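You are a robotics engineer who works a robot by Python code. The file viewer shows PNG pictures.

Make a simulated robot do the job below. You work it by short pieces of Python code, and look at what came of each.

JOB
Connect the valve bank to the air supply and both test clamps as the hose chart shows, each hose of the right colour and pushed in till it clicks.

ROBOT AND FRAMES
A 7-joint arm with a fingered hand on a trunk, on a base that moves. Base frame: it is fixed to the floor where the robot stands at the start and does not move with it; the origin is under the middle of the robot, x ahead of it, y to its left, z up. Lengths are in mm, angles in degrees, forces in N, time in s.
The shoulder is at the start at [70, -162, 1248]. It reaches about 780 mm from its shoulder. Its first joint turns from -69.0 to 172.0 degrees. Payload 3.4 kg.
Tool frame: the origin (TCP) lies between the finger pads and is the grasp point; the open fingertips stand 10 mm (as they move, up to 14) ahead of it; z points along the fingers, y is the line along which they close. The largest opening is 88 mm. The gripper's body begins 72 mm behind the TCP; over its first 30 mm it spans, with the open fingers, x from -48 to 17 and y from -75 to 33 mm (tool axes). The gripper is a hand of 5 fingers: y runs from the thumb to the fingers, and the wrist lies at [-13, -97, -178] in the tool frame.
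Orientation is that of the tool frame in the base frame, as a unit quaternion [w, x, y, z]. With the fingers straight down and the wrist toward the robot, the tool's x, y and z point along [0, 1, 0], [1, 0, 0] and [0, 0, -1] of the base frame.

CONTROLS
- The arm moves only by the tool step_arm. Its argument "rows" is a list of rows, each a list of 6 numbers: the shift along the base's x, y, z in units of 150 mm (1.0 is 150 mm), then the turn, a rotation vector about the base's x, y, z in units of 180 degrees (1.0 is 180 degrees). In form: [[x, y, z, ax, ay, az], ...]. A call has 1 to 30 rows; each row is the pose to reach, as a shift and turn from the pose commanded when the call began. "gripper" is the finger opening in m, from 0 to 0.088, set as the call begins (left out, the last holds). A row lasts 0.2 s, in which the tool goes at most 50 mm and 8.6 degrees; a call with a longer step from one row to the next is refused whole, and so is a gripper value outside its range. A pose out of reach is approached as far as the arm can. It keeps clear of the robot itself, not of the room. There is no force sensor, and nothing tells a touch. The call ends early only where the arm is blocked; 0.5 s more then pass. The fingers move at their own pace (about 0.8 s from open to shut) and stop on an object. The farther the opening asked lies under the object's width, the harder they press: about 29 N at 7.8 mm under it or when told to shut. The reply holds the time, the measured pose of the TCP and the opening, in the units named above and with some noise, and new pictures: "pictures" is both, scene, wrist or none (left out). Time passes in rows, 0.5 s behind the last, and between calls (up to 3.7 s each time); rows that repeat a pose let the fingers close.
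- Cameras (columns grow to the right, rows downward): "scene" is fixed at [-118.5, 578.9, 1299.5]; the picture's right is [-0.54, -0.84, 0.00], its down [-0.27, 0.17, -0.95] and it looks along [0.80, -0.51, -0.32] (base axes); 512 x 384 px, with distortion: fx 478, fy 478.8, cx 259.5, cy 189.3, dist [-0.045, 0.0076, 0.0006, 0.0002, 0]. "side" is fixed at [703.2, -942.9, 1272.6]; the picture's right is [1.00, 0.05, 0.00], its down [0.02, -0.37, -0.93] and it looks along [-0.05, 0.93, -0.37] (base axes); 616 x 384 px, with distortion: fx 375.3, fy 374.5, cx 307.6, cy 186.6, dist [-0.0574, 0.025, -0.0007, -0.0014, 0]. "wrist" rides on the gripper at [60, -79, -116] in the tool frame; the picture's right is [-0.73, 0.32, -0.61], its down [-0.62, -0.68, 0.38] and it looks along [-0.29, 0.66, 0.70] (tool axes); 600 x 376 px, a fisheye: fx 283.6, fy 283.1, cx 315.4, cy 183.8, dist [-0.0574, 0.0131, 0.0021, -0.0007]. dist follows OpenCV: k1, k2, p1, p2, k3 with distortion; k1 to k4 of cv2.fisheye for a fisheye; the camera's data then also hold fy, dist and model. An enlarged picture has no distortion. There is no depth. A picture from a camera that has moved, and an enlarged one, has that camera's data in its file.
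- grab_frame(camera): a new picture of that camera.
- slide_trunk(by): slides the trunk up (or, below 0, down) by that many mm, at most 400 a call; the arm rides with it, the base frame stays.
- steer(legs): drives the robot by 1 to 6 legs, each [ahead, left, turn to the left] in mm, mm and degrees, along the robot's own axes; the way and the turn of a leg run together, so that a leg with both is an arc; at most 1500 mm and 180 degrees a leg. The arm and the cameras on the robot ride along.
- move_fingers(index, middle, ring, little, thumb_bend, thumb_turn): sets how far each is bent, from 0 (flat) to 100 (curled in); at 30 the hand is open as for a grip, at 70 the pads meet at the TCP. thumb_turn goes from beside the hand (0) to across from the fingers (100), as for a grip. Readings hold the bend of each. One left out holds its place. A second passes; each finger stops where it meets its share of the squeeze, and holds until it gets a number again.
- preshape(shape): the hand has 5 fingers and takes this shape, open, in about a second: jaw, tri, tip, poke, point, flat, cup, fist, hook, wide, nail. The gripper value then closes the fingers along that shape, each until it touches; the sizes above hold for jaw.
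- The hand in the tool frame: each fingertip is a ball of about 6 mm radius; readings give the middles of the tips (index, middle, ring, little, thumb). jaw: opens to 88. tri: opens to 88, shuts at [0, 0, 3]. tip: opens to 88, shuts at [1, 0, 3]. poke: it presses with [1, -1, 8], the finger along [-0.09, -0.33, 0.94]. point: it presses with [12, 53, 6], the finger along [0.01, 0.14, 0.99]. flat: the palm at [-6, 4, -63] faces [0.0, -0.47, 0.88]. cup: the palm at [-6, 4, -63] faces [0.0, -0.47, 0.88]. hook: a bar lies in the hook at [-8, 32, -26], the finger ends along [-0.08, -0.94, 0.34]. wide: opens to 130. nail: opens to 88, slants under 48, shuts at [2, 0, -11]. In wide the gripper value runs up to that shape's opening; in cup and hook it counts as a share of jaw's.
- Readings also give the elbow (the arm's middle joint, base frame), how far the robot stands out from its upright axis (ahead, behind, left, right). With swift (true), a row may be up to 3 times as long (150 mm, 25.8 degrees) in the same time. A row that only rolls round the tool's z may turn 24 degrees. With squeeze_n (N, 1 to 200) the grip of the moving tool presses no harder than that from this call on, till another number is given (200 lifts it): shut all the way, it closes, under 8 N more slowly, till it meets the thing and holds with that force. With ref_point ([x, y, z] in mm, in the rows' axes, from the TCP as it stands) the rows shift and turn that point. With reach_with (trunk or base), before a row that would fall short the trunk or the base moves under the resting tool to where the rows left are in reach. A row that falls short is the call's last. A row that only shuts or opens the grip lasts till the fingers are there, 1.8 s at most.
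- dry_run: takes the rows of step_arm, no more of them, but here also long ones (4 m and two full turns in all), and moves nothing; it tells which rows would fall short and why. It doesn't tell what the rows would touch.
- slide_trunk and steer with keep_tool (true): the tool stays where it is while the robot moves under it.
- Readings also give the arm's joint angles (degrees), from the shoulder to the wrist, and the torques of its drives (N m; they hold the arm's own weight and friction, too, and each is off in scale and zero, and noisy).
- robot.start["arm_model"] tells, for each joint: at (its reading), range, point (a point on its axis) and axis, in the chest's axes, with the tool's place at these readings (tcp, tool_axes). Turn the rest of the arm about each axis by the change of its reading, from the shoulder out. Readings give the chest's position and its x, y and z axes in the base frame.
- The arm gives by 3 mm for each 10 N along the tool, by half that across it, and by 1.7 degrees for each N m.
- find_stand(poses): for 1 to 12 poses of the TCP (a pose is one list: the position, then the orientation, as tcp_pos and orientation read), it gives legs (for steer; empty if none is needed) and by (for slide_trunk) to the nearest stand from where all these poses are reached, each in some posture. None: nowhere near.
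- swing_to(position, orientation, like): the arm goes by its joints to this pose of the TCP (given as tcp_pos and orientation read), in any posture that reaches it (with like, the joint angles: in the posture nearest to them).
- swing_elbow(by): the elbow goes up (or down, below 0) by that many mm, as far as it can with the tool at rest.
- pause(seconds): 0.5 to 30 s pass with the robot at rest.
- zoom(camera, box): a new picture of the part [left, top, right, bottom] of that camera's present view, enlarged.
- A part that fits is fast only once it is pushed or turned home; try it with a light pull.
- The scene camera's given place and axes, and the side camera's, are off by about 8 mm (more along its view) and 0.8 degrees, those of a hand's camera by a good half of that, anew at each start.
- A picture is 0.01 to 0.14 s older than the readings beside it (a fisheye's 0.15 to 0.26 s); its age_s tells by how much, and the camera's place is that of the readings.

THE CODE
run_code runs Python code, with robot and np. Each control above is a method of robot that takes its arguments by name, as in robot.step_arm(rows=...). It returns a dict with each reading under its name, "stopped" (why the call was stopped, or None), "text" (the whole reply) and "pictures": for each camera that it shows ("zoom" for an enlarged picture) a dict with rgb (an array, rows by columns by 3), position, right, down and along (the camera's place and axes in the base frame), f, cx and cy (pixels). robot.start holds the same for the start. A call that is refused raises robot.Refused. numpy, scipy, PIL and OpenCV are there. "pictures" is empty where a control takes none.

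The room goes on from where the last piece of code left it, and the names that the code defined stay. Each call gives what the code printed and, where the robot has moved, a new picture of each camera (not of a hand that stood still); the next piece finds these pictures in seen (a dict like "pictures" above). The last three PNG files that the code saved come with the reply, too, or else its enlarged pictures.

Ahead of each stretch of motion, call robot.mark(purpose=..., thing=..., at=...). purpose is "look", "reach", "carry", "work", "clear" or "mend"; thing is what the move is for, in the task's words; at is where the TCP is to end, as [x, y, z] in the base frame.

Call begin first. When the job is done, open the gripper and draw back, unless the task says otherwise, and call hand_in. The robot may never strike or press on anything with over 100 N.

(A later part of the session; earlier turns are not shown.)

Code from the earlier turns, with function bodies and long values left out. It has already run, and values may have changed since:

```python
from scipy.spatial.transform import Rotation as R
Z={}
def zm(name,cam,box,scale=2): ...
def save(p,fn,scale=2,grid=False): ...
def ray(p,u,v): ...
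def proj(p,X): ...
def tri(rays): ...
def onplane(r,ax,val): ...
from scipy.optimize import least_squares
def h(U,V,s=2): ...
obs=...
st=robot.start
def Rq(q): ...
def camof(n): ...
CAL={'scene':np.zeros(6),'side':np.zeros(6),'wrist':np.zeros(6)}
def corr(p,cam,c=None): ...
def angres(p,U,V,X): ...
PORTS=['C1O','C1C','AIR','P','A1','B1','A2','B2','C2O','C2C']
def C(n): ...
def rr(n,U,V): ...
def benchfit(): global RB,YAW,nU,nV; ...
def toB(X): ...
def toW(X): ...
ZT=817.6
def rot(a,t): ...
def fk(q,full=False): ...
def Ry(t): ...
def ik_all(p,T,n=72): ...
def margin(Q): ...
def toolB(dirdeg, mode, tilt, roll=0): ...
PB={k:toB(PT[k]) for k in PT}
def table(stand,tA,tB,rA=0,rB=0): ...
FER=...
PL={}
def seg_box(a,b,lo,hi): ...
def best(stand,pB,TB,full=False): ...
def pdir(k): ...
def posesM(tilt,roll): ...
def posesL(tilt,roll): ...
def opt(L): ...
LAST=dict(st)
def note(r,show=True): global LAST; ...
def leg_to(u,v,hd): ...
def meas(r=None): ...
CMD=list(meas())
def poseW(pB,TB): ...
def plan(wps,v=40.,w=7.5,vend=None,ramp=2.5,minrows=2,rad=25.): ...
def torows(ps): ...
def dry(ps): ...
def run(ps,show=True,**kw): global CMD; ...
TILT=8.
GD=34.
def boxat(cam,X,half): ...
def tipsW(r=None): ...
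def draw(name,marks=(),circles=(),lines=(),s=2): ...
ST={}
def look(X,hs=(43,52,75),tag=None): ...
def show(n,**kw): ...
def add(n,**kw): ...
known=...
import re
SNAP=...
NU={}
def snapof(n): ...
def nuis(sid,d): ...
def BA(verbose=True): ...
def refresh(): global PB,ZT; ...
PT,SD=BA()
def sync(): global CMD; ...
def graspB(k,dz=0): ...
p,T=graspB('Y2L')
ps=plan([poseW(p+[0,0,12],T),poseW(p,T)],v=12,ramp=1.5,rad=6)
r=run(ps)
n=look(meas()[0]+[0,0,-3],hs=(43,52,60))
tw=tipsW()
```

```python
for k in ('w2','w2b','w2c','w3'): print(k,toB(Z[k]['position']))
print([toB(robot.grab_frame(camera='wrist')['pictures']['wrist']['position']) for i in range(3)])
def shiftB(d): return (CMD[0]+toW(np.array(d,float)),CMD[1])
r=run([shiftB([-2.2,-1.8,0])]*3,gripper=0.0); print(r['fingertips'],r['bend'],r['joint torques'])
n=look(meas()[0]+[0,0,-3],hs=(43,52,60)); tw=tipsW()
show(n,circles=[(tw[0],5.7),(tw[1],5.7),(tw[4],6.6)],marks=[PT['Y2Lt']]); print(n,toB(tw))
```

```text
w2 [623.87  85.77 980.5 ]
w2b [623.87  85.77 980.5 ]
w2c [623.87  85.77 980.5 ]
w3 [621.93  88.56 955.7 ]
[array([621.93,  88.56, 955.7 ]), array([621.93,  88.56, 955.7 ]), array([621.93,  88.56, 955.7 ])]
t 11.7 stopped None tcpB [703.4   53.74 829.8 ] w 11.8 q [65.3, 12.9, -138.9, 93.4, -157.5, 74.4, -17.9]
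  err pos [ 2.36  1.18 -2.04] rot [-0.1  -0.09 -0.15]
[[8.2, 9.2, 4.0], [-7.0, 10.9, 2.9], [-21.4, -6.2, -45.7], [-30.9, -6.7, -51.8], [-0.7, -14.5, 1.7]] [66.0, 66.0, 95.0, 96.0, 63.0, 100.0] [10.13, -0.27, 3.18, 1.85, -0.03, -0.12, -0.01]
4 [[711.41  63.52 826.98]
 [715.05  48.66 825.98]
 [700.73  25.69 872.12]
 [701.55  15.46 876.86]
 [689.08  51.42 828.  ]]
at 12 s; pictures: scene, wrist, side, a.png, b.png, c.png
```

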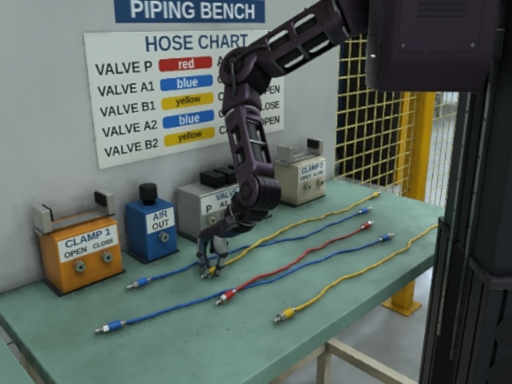

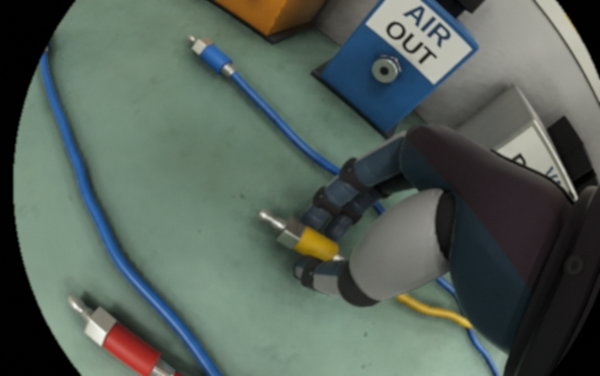

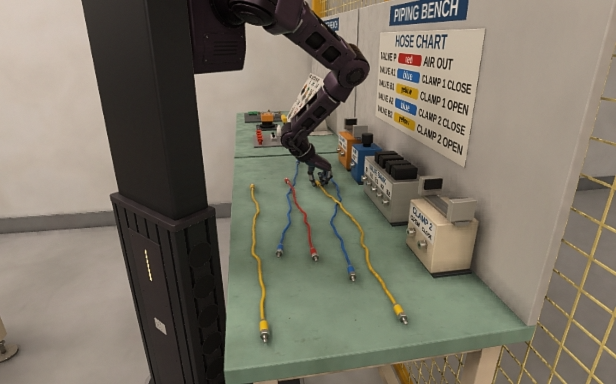

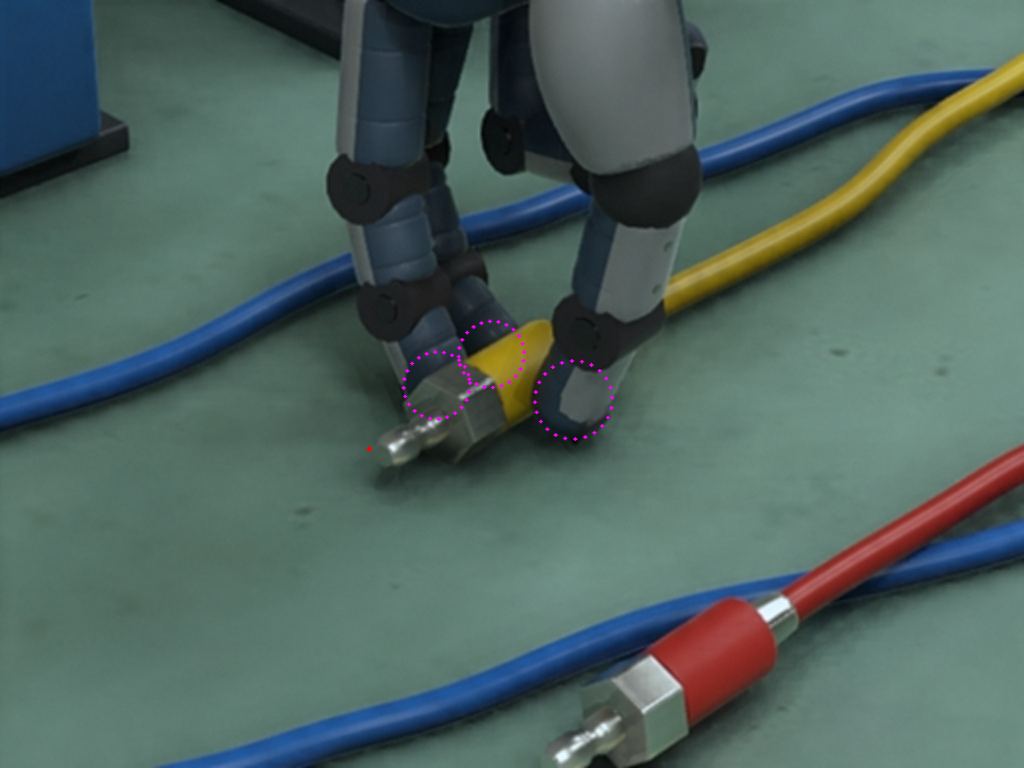

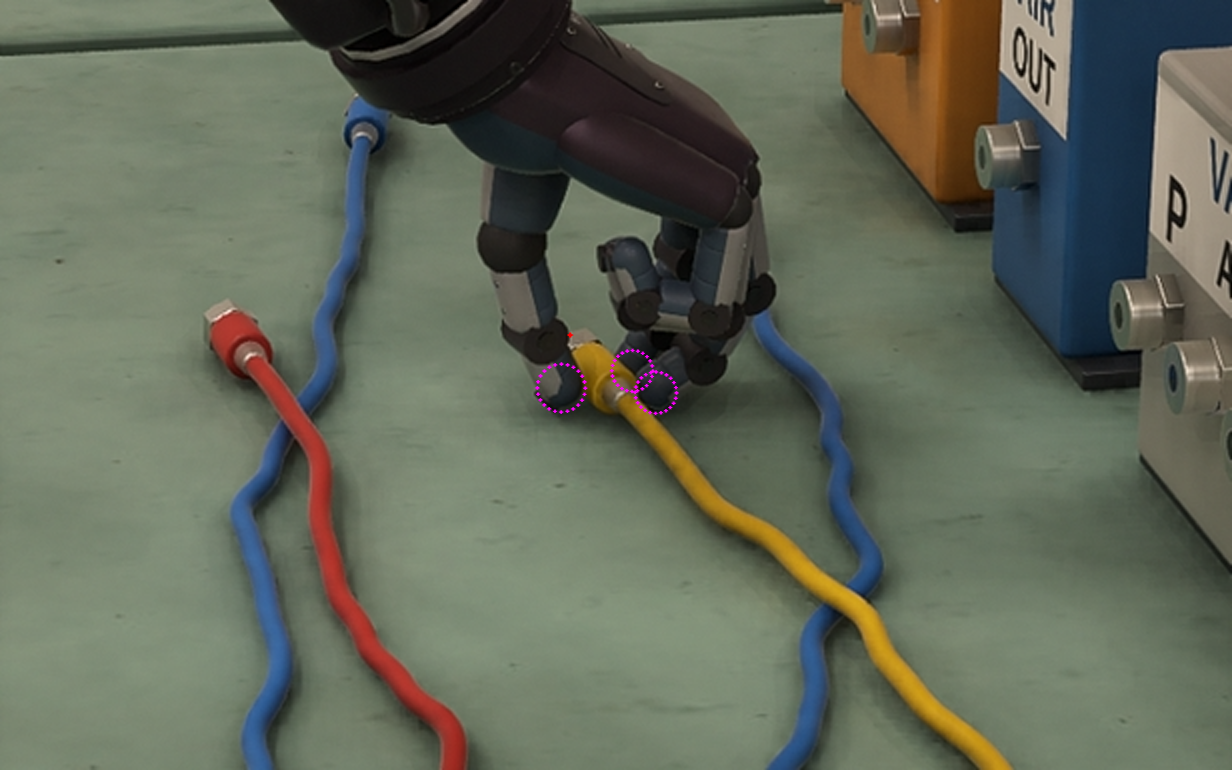

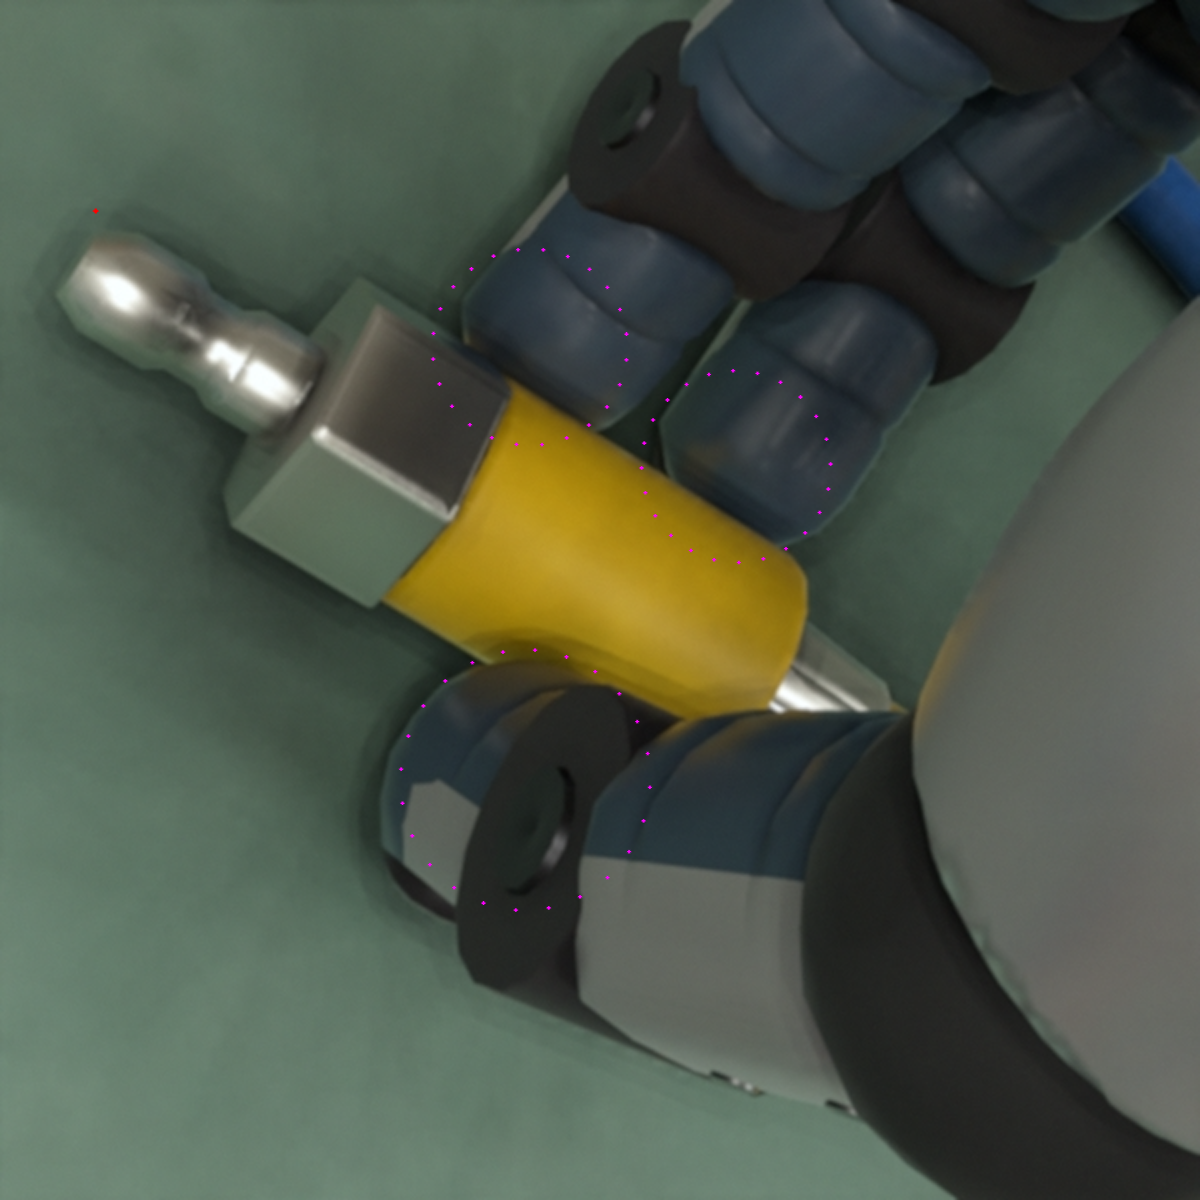

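```python
for n_ in (2,3,4):
    p,q=meas(ST[n_]); print(n_,q.inv().apply(Z[f'w{n_}']['position']-p))
def fkW(r):
    p,T=fk(np.array(r['joint angles'])); A=np.array(r['chest axes']).T
    return np.array(r['chest position'])+A@p,R.from_matrix(A@T)
for n_ in (2,3,4): print(toB(fkW(ST[n_])[0]),toB(meas(ST[n_])[0]),ST[n_]['chest position'])
ct,stl=np.cos(np.radians(TILT)),np.sin(np.radians(TILT))
D0=np.array([ct,0,stl])
TIP0=np.array([0,-2.2,2.3])+34.3*D0
def insB(port,gap,roll,tip=None,d=None):
    tip=TIP0 if tip is None else tip
    T=toolB(0,'A',TILT,roll)
    if d is not None:
        T=R.align_vectors([[1,0,0]],[T@d])[0].as_matrix()@T
    return PB[port]-[gap,0,0]-T@tip,T
ROLL=15
pI,TI=insB('B2',12,ROLL); p,T=graspB('Y2L')
robot.mark(purpose='carry',thing='yellow hose plug to valve B2',at=[float(x) for x in toW(insB('B2',-14,ROLL)[0])])
ps=plan([poseW(p+[0,0,55],T),poseW(pI+[-35,0,12],TI),poseW(pI,TI)],v=30,w=7.5)
d=dry(ps)
if 'every row' in d['text']:
    r=run(ps); print(r['fingertips'],toB(np.array(r['elbow'])))
    n=look(PT['B2']-nU*18,hs=(43,52,75)); show(n,marks=[PT['B2']]); print(n)
```

```text
2 [  60.56  -78.64 -115.5 ]
3 [  58.85  -79.1  -117.53]
4 [  59.87  -79.17 -117.7 ]
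[707.72  51.99 856.98] [707.52  52.   857.8 ] [386.6, -83.7, 1353.0]
[705.89  58.07 830.49] [705.96  56.96 831.3 ] [385.9, -83.1, 1352.4]
[703.28  55.58 829.84] [703.4   53.74 829.8 ] [385.9, -82.9, 1352.3]
dry 18 every row is in reach
fingertips at the last pose, as now bent (base frame): [[812.0, -57.0, 872.0], [798.0, -62.0, 870.0], [776.0, -62.0, 919.0], [766.0, -65.0, 924.0], [799.0, -37.0, 878.0]]
t 16.1 stopped None tcpB [ 771.59 -224.56  876.8 ] w 0.1 q [66.5, 61.9, -129.9, 114.2, -132.0, 68.0, 30.6]
  err pos [ 1.73  2.1  -1.09] rot [-0.02 -0.17 -0.09]
[[6.8, -1.5, 0.9], [-8.2, -7.1, -1.8], [-21.6, -3.6, -54.5], [-31.2, -3.9, -59.7], [-0.3, 7.8, -2.2]] [ 802.85 -328.49 1271.1 ]
5
at 16 s; pictures: scene, wrist, side, a.png, b.png, c.png
```

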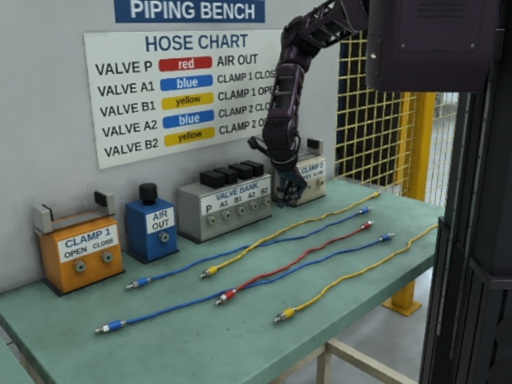

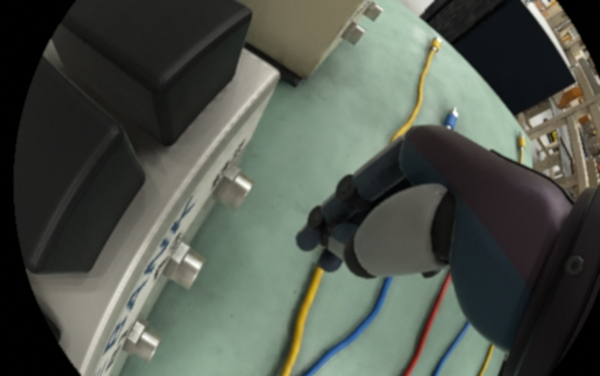

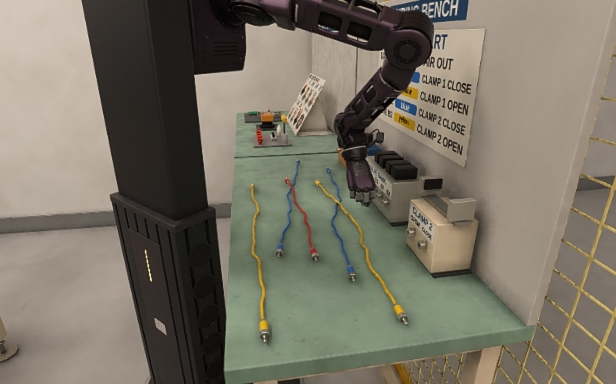

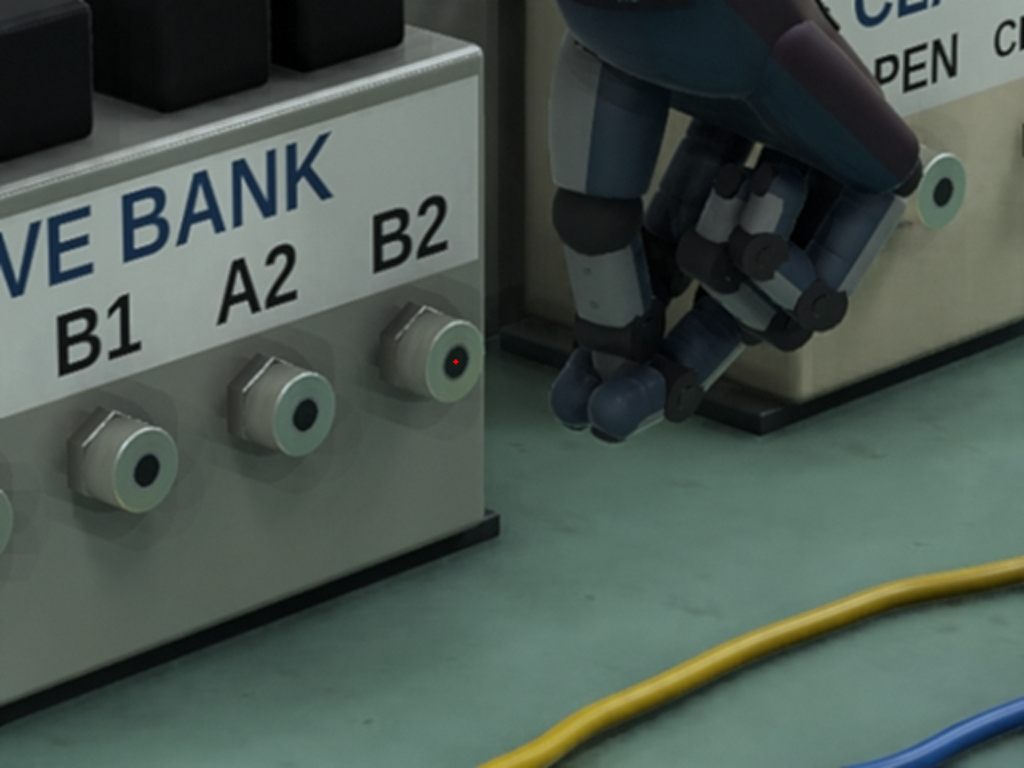

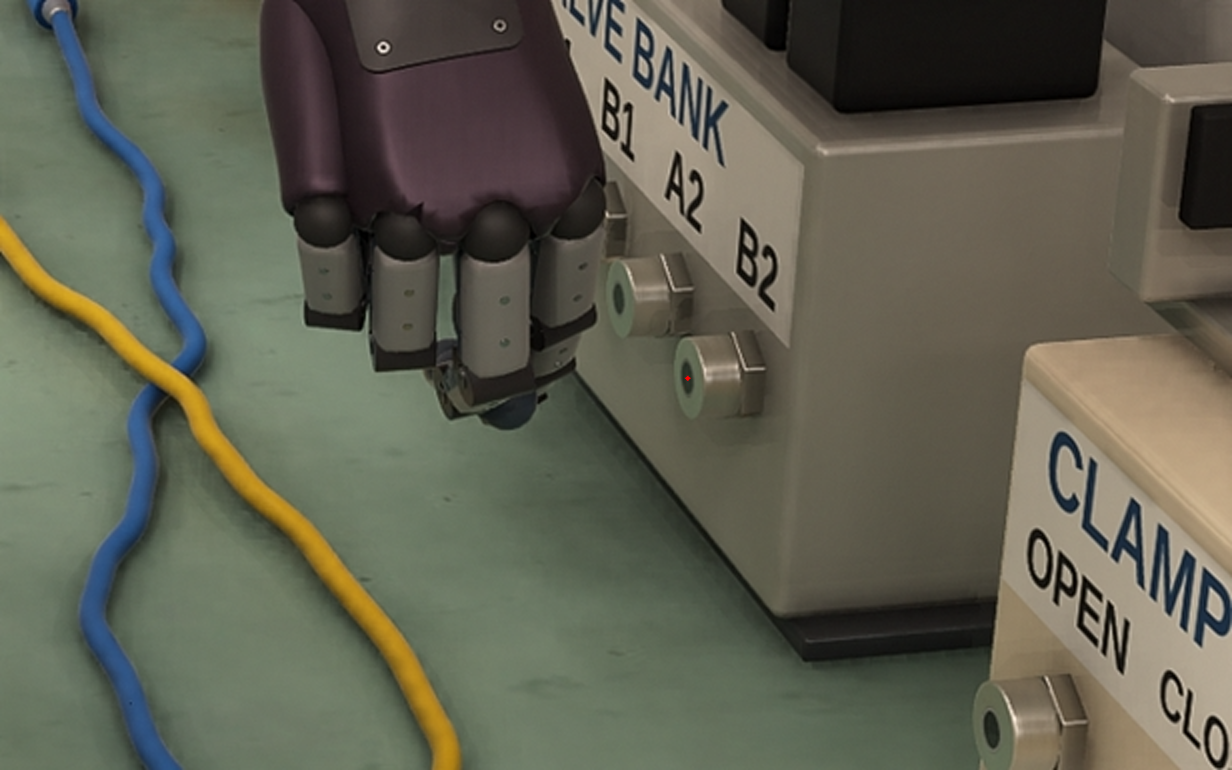

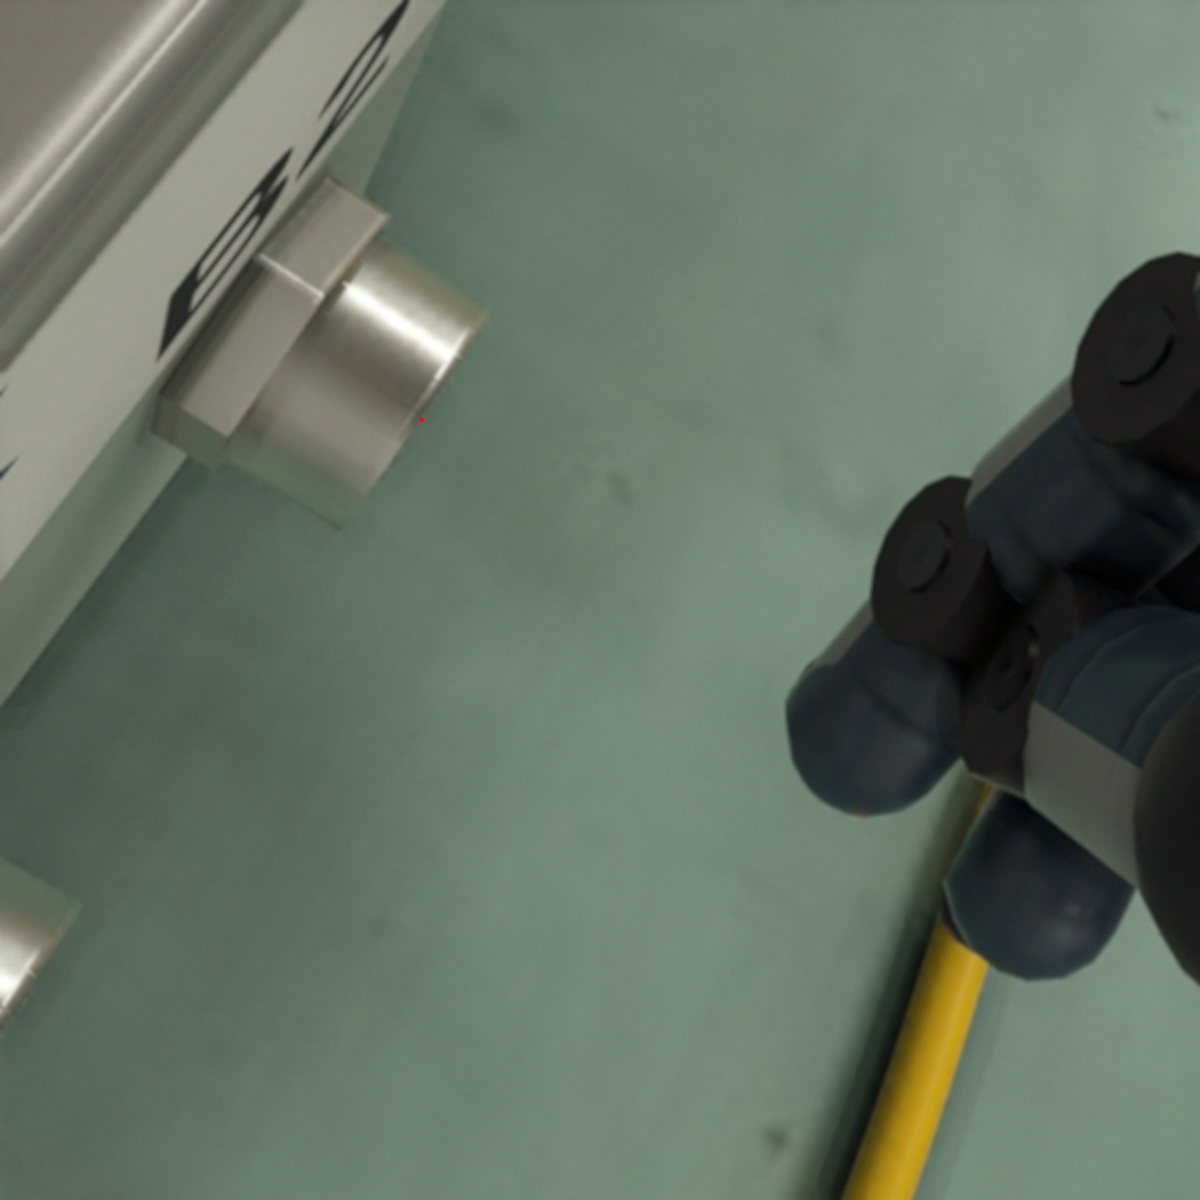

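```python
n=look(PT['Y2Lt']-nV*30,hs=(43,52,75)); show(n,marks=[PT['Y2Lt']])
save(zm('s_cam','side',[320,105,422,169]),'c.png')
print(LAST['text'])
```

```text
time_s: 16.1
tcp_pos: [802.0, -50.7, 876.8]
orientation: [-0.137, 0.984, 0.099, 0.056]
width: 0.1
shape: tri
bend: [72.0, 75.0, 100.0, 100.0, 77.0, 100.0]
fingertips: [[6.8, -1.5, 0.9], [-8.2, -7.1, -1.8], [-21.6, -3.6, -54.5], [-31.2, -3.9, -59.7], [-0.3, 7.8, -2.2]]
joint angles: [66.5, 61.9, -129.9, 114.2, -132.0, 68.0, 30.6]
joint torques: [6.89, 2.48, 2.81, 1.81, 0.02, 0.19, 0.03]
elbow: [855.2, -145.3, 1271.1]
joints allow a turn about the tool's z of: [290.0, -40.0]
trunk travel left (down, up): [-839.0, 101.0]
robot x, y, heading: [385.2, -84.2, 55.7]
stands out: [351.0, 261.0, 261.0, 501.0]
chest position: [386.1, -84.9, 1352.5]
chest axes: [[0.5674, 0.8235, -0.0003], [-0.8235, 0.5674, 0.0021], [0.0019, -0.001, 1.0]]
at 16 s; pictures: a.png, b.png, c.png
```

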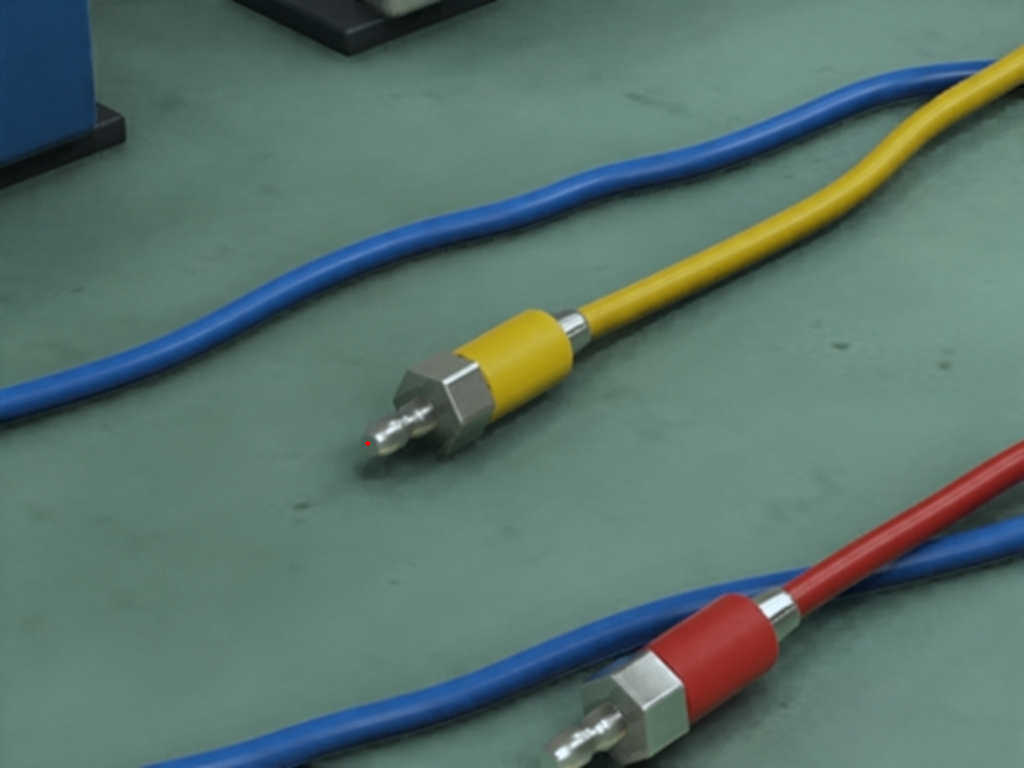

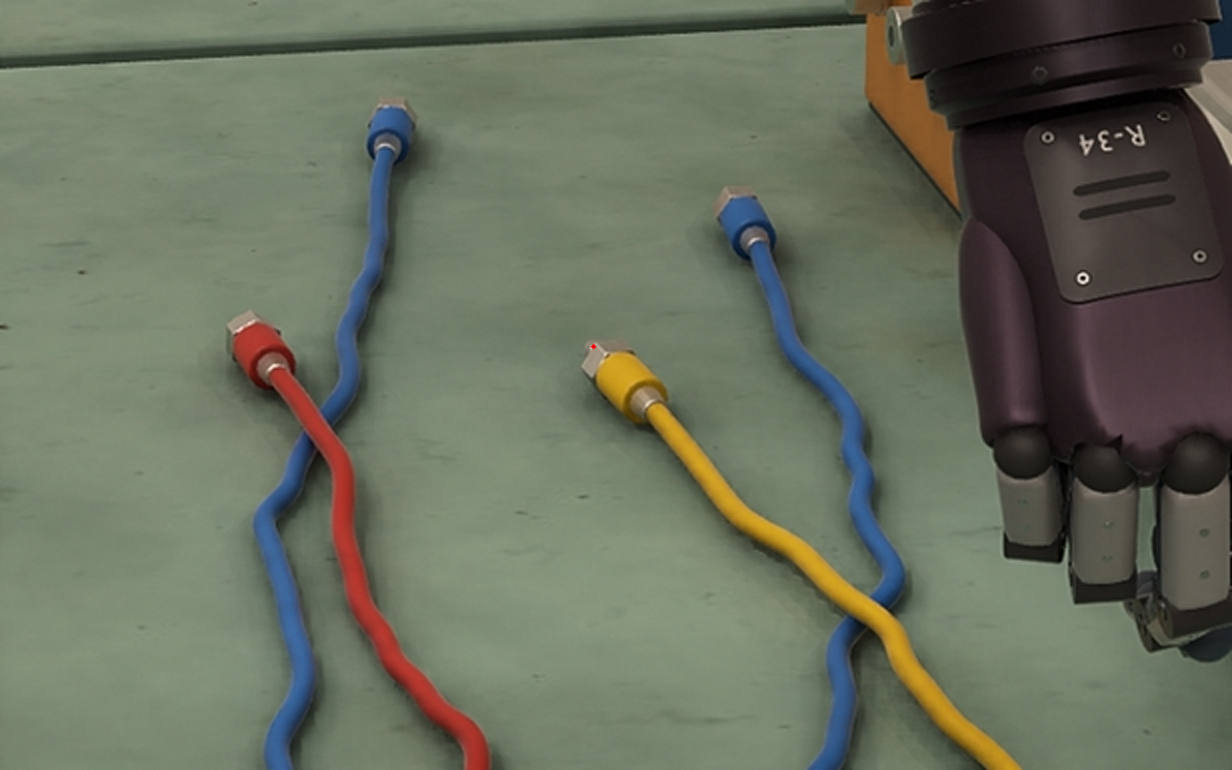

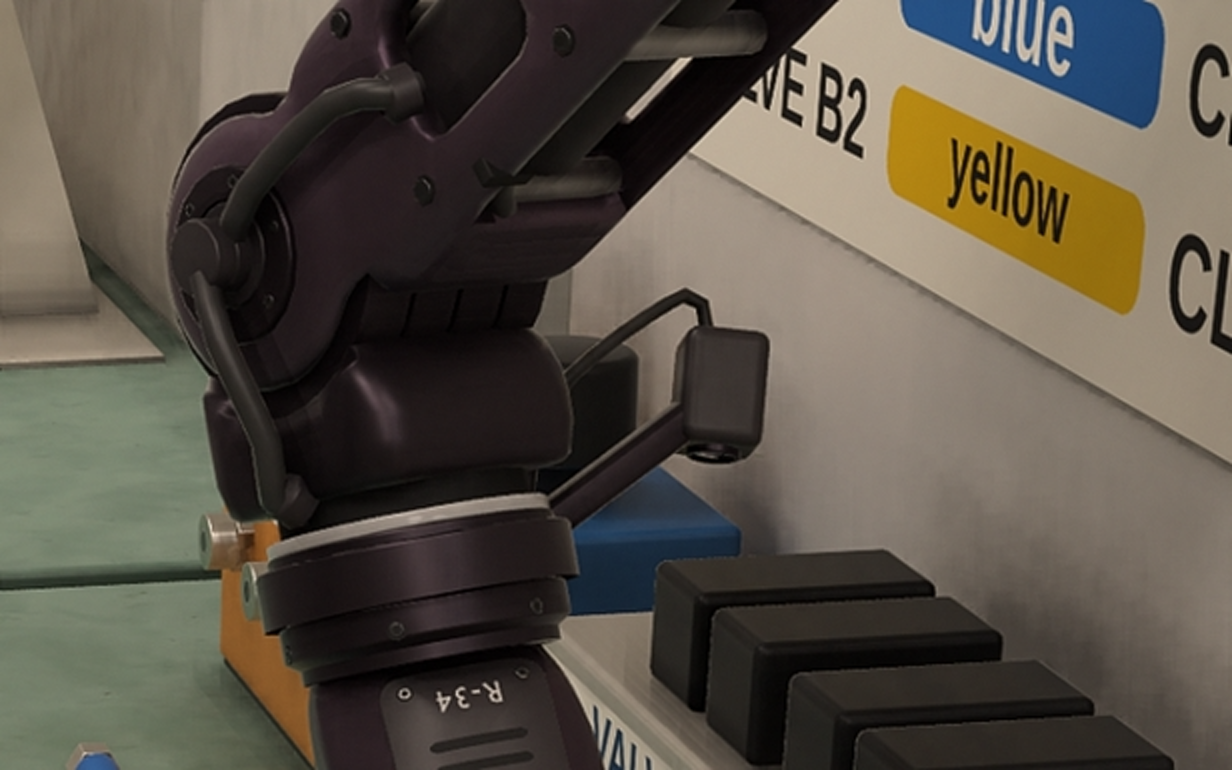

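```python
CAMT=np.array([59.8,-79.0,-116.9])
def meas2():
    p,q=meas(); c=robot.grab_frame(camera='wrist')['pictures']['wrist']['position']
    return (p+np.array(c)-q.apply(CAMT))/2,q
CMD[0]=CMD[0]+toW(np.array([2.2,1.9,-1.1]))
def plug_from(tips,fers,z=None):
    if len(tips)>1: t=toB(tri([rr(*a) for a in tips])[0])
    else: t=toB(onplane(rr(*tips[0]),2,ZT+8.5))
    if len(fers)>1: f=toB(tri([rr(*a) for a in fers])[0])
    else: f=toB(onplane(rr(*fers[0]),2,ZT+8.7))
    d=t-f; print('tip',t,'fer',f,'len',np.linalg.norm(d).round(1),'dir',np.degrees(np.arctan2(d[1],d[0])).round(1),'pitch',np.degrees(np.arcsin(d[2]/np.linalg.norm(d))).round(1))
    return t,d/np.linalg.norm(d)
t,d=plug_from([('c6',374,444)],[('c6',585,323),('s6',652,409)])
PL['Y2L']=(t,d)
GD=33.5
p,T=graspB('Y2L')
robot.mark(purpose='mend',thing='left plug of the rear yellow hose, grip anew',at=[float(x) for x in toW(p)])
pc=toB(CMD[0]); Tc=(RB.inv()*CMD[1]).as_matrix()
ps=plan([poseW(pc+[-40,15,15],Tc),poseW(p+[0,0,50],T),poseW(p+[0,0,14],T)],v=36,w=8)
d=dry(ps)
r=run(ps,gripper=0.028); print(r['fingertips'],toB(meas2()[0]),p)
n=look(meas()[0]+[0,0,-8],hs=(43,52,75)); tw=tipsW()
show(n,circles=[(tw[0],5.7),(tw[1],5.7),(tw[4],6.6)],marks=[toW(t)]); print(n,toB(tw))
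```

```text
tip [697.4   87.39 829.34] fer [704.85  35.94 829.94] len 52.0 dir 98.2 pitch -0.7
dry 17 every row is in reach
fingertips at the last pose, as now bent (base frame): [[669.0, 211.0, 846.0], [670.0, 196.0, 847.0], [681.0, 178.0, 897.0], [683.0, 168.0, 901.0], [681.0, 209.0, 848.0]]
t 20.0 stopped None tcpB [703.    53.32 844.3 ] w 27.2 q [69.8, 11.1, -142.9, 97.5, -155.1, 74.5, -14.1]
  err pos [ 0.4  -0.97 -1.54] rot [ 0.08 -0.14 -0.18]
[[6.9, 20.0, 3.8], [-7.3, 19.9, 3.0], [-21.0, -5.6, -45.9], [-30.3, -6.9, -52.2], [0.2, -20.7, 2.6]] [702.86  53.77 844.89] [702.6   54.29 831.84]
7 [[721.77  63.41 841.56]
 [723.66  49.37 840.36]
 [701.16  25.56 886.79]
 [701.27  15.38 891.72]
 [682.43  50.97 841.7 ]]
at 20 s; pictures: scene, wrist, side, a.png, b.png, c.png
```

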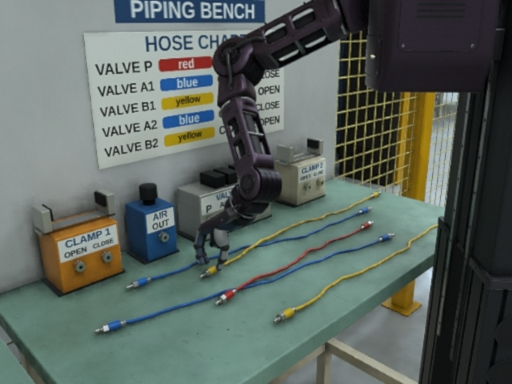

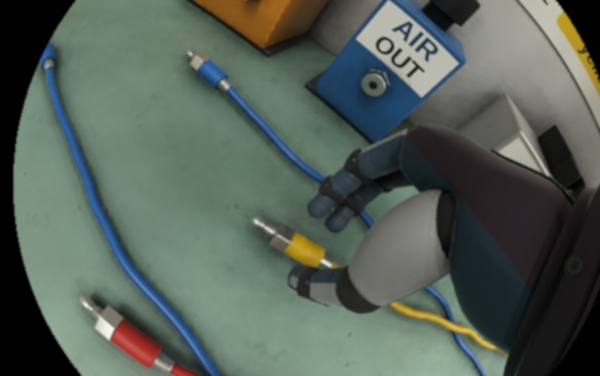

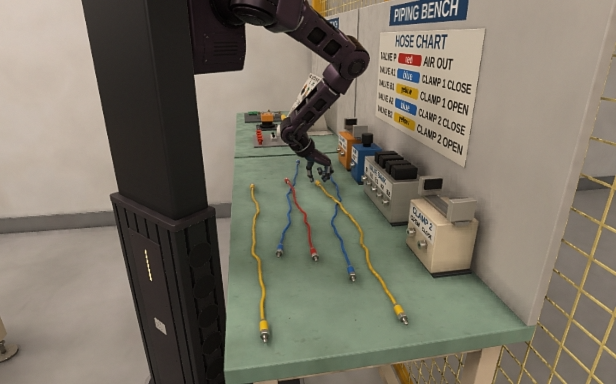

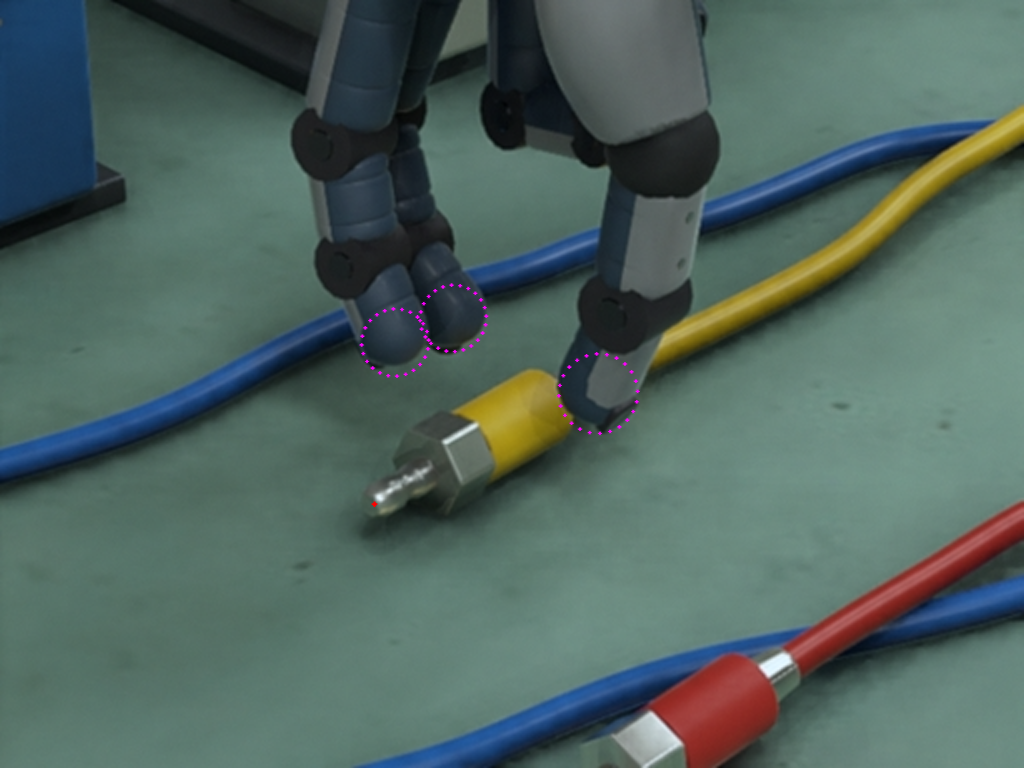

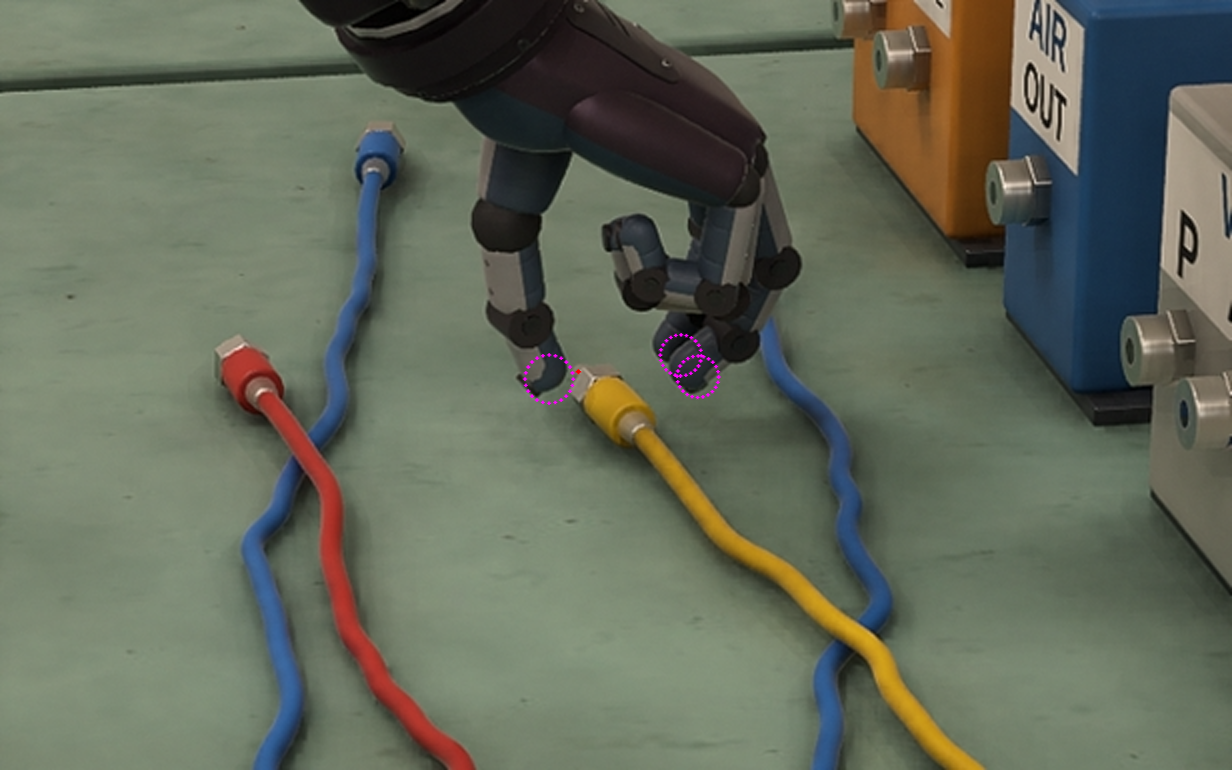

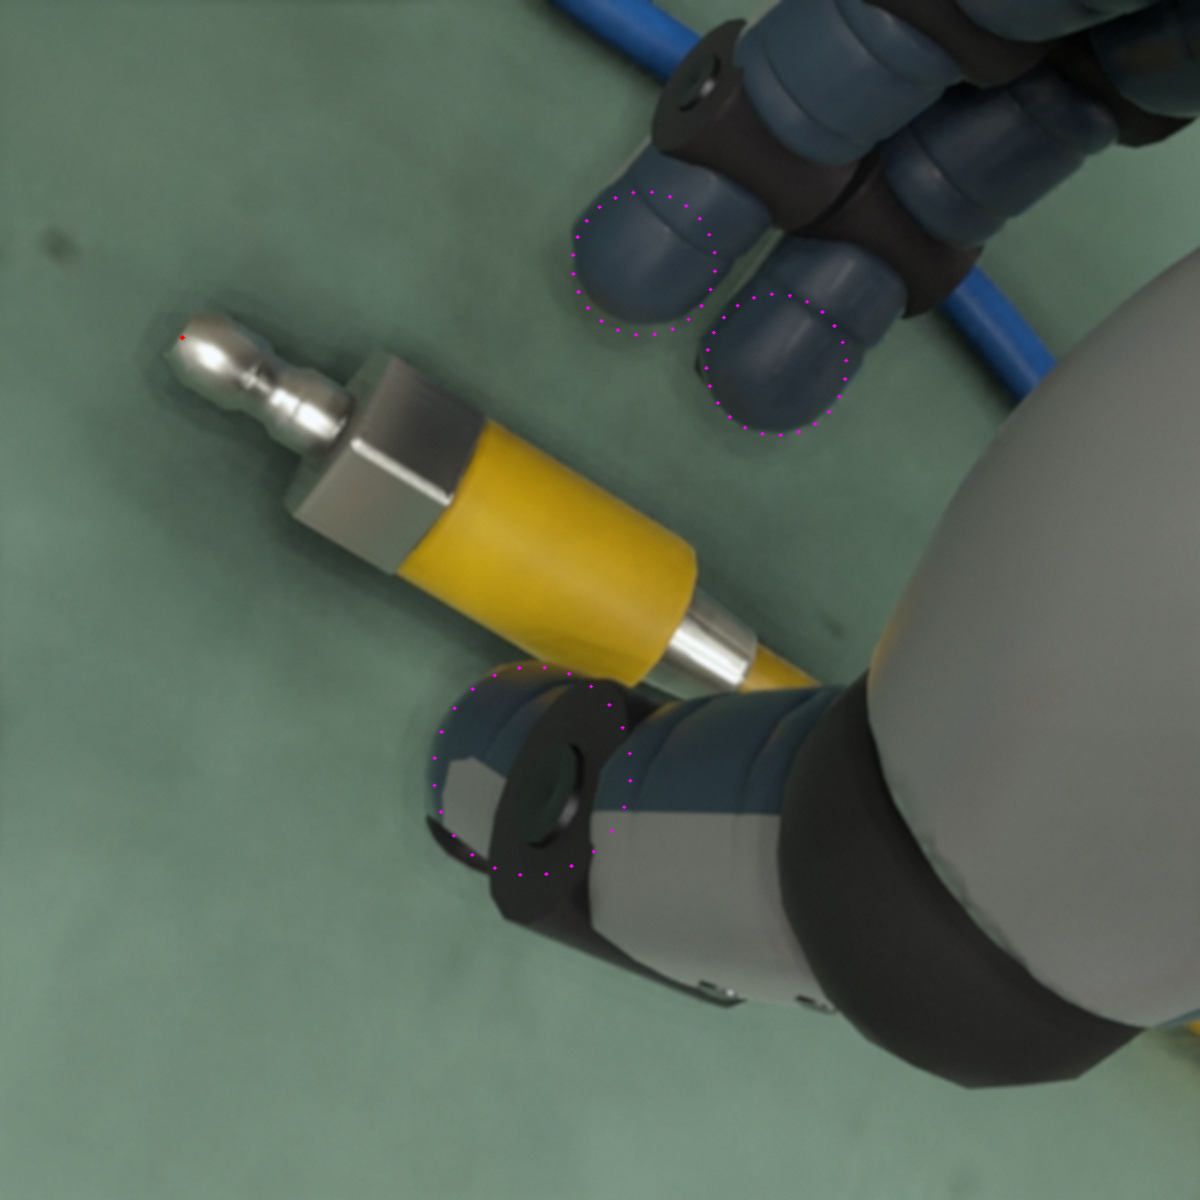

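```python
r=run([shiftB([0,0.2,-7]),shiftB([0,0.4,-13]),shiftB([0,0.4,-15])]); print(r['fingertips'],r['joint torques'])
r=run([shiftB([0,0,0])],gripper=0.0,squeeze_n=10); print(r['fingertips'],r['bend'],r['joint torques'])
n=look(meas()[0]+[0,0,-3],hs=(43,52,60))
r=run([shiftB([0,0,4]),shiftB([0,0,12]),shiftB([0,0,20])]); print(r['fingertips'],r['bend'],r['joint torques'])
n=look(meas()[0]+[0,0,-3],hs=(43,52,60)); tw=tipsW()
show(n,circles=[(tw[0],5.7),(tw[1],5.7),(tw[4],6.6)]); print(n,toB(tw))
```

```text
t 20.8 stopped None tcpB [702.6   53.82 831.5 ] w 27.3 q [66.1, 12.2, -140.5, 93.9, -157.5, 73.7, -16.9]
  err pos [-0.   -0.87  0.66] rot [ 0.08 -0.17  0.3 ]
[[6.9, 20.0, 3.8], [-7.3, 19.9, 3.0], [-21.0, -5.6, -45.9], [-30.3, -6.9, -52.2], [0.2, -20.7, 2.6]] [11.53, -1.12, 3.26, 1.24, -0.15, 0.09, -0.03]
t 22.5 stopped None tcpB [701.2   53.52 830.3 ] w 10.8 q [66.0, 12.1, -140.5, 93.7, -157.6, 73.7, -16.8]
  err pos [-1.4  -1.18 -0.54] rot [ 0.08 -0.17  0.3 ]
[[8.5, 10.1, 3.1], [-7.4, 9.1, 2.8], [-20.9, -5.5, -51.4], [-30.5, -7.2, -55.8], [1.0, -12.0, 2.2]] [67.0, 67.0, 98.0, 99.0, 64.0, 100.0] [10.66, -0.37, 3.41, 1.23, -0.23, 0.11, 0.03]
t 23.6 stopped None tcpB [701.89  54.79 849.4 ] w 9.7 q [68.7, 13.2, -140.0, 98.4, -156.6, 75.8, -17.0]
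  err pos [-0.71  0.1  -1.44] rot [ 0.16 -0.1   0.4 ]
[[6.7, 10.3, 4.1], [-7.4, 9.1, 2.8], [-21.1, -5.2, -55.6], [-31.0, -5.3, -58.7], [1.0, -12.0, 2.2]] [66.0, 67.0, 100.0, 100.0, 64.0, 100.0] [11.43, -0.22, 3.75, 1.02, -0.23, 0.29, 0.01]
9 [[711.    63.47 846.31]
 [711.94  49.31 845.6 ]
 [700.96  25.56 901.44]
 [702.39  15.42 903.1 ]
 [689.84  54.28 847.34]]
at 24 s; pictures: scene, wrist, side, a.png, b.png, c.png
```

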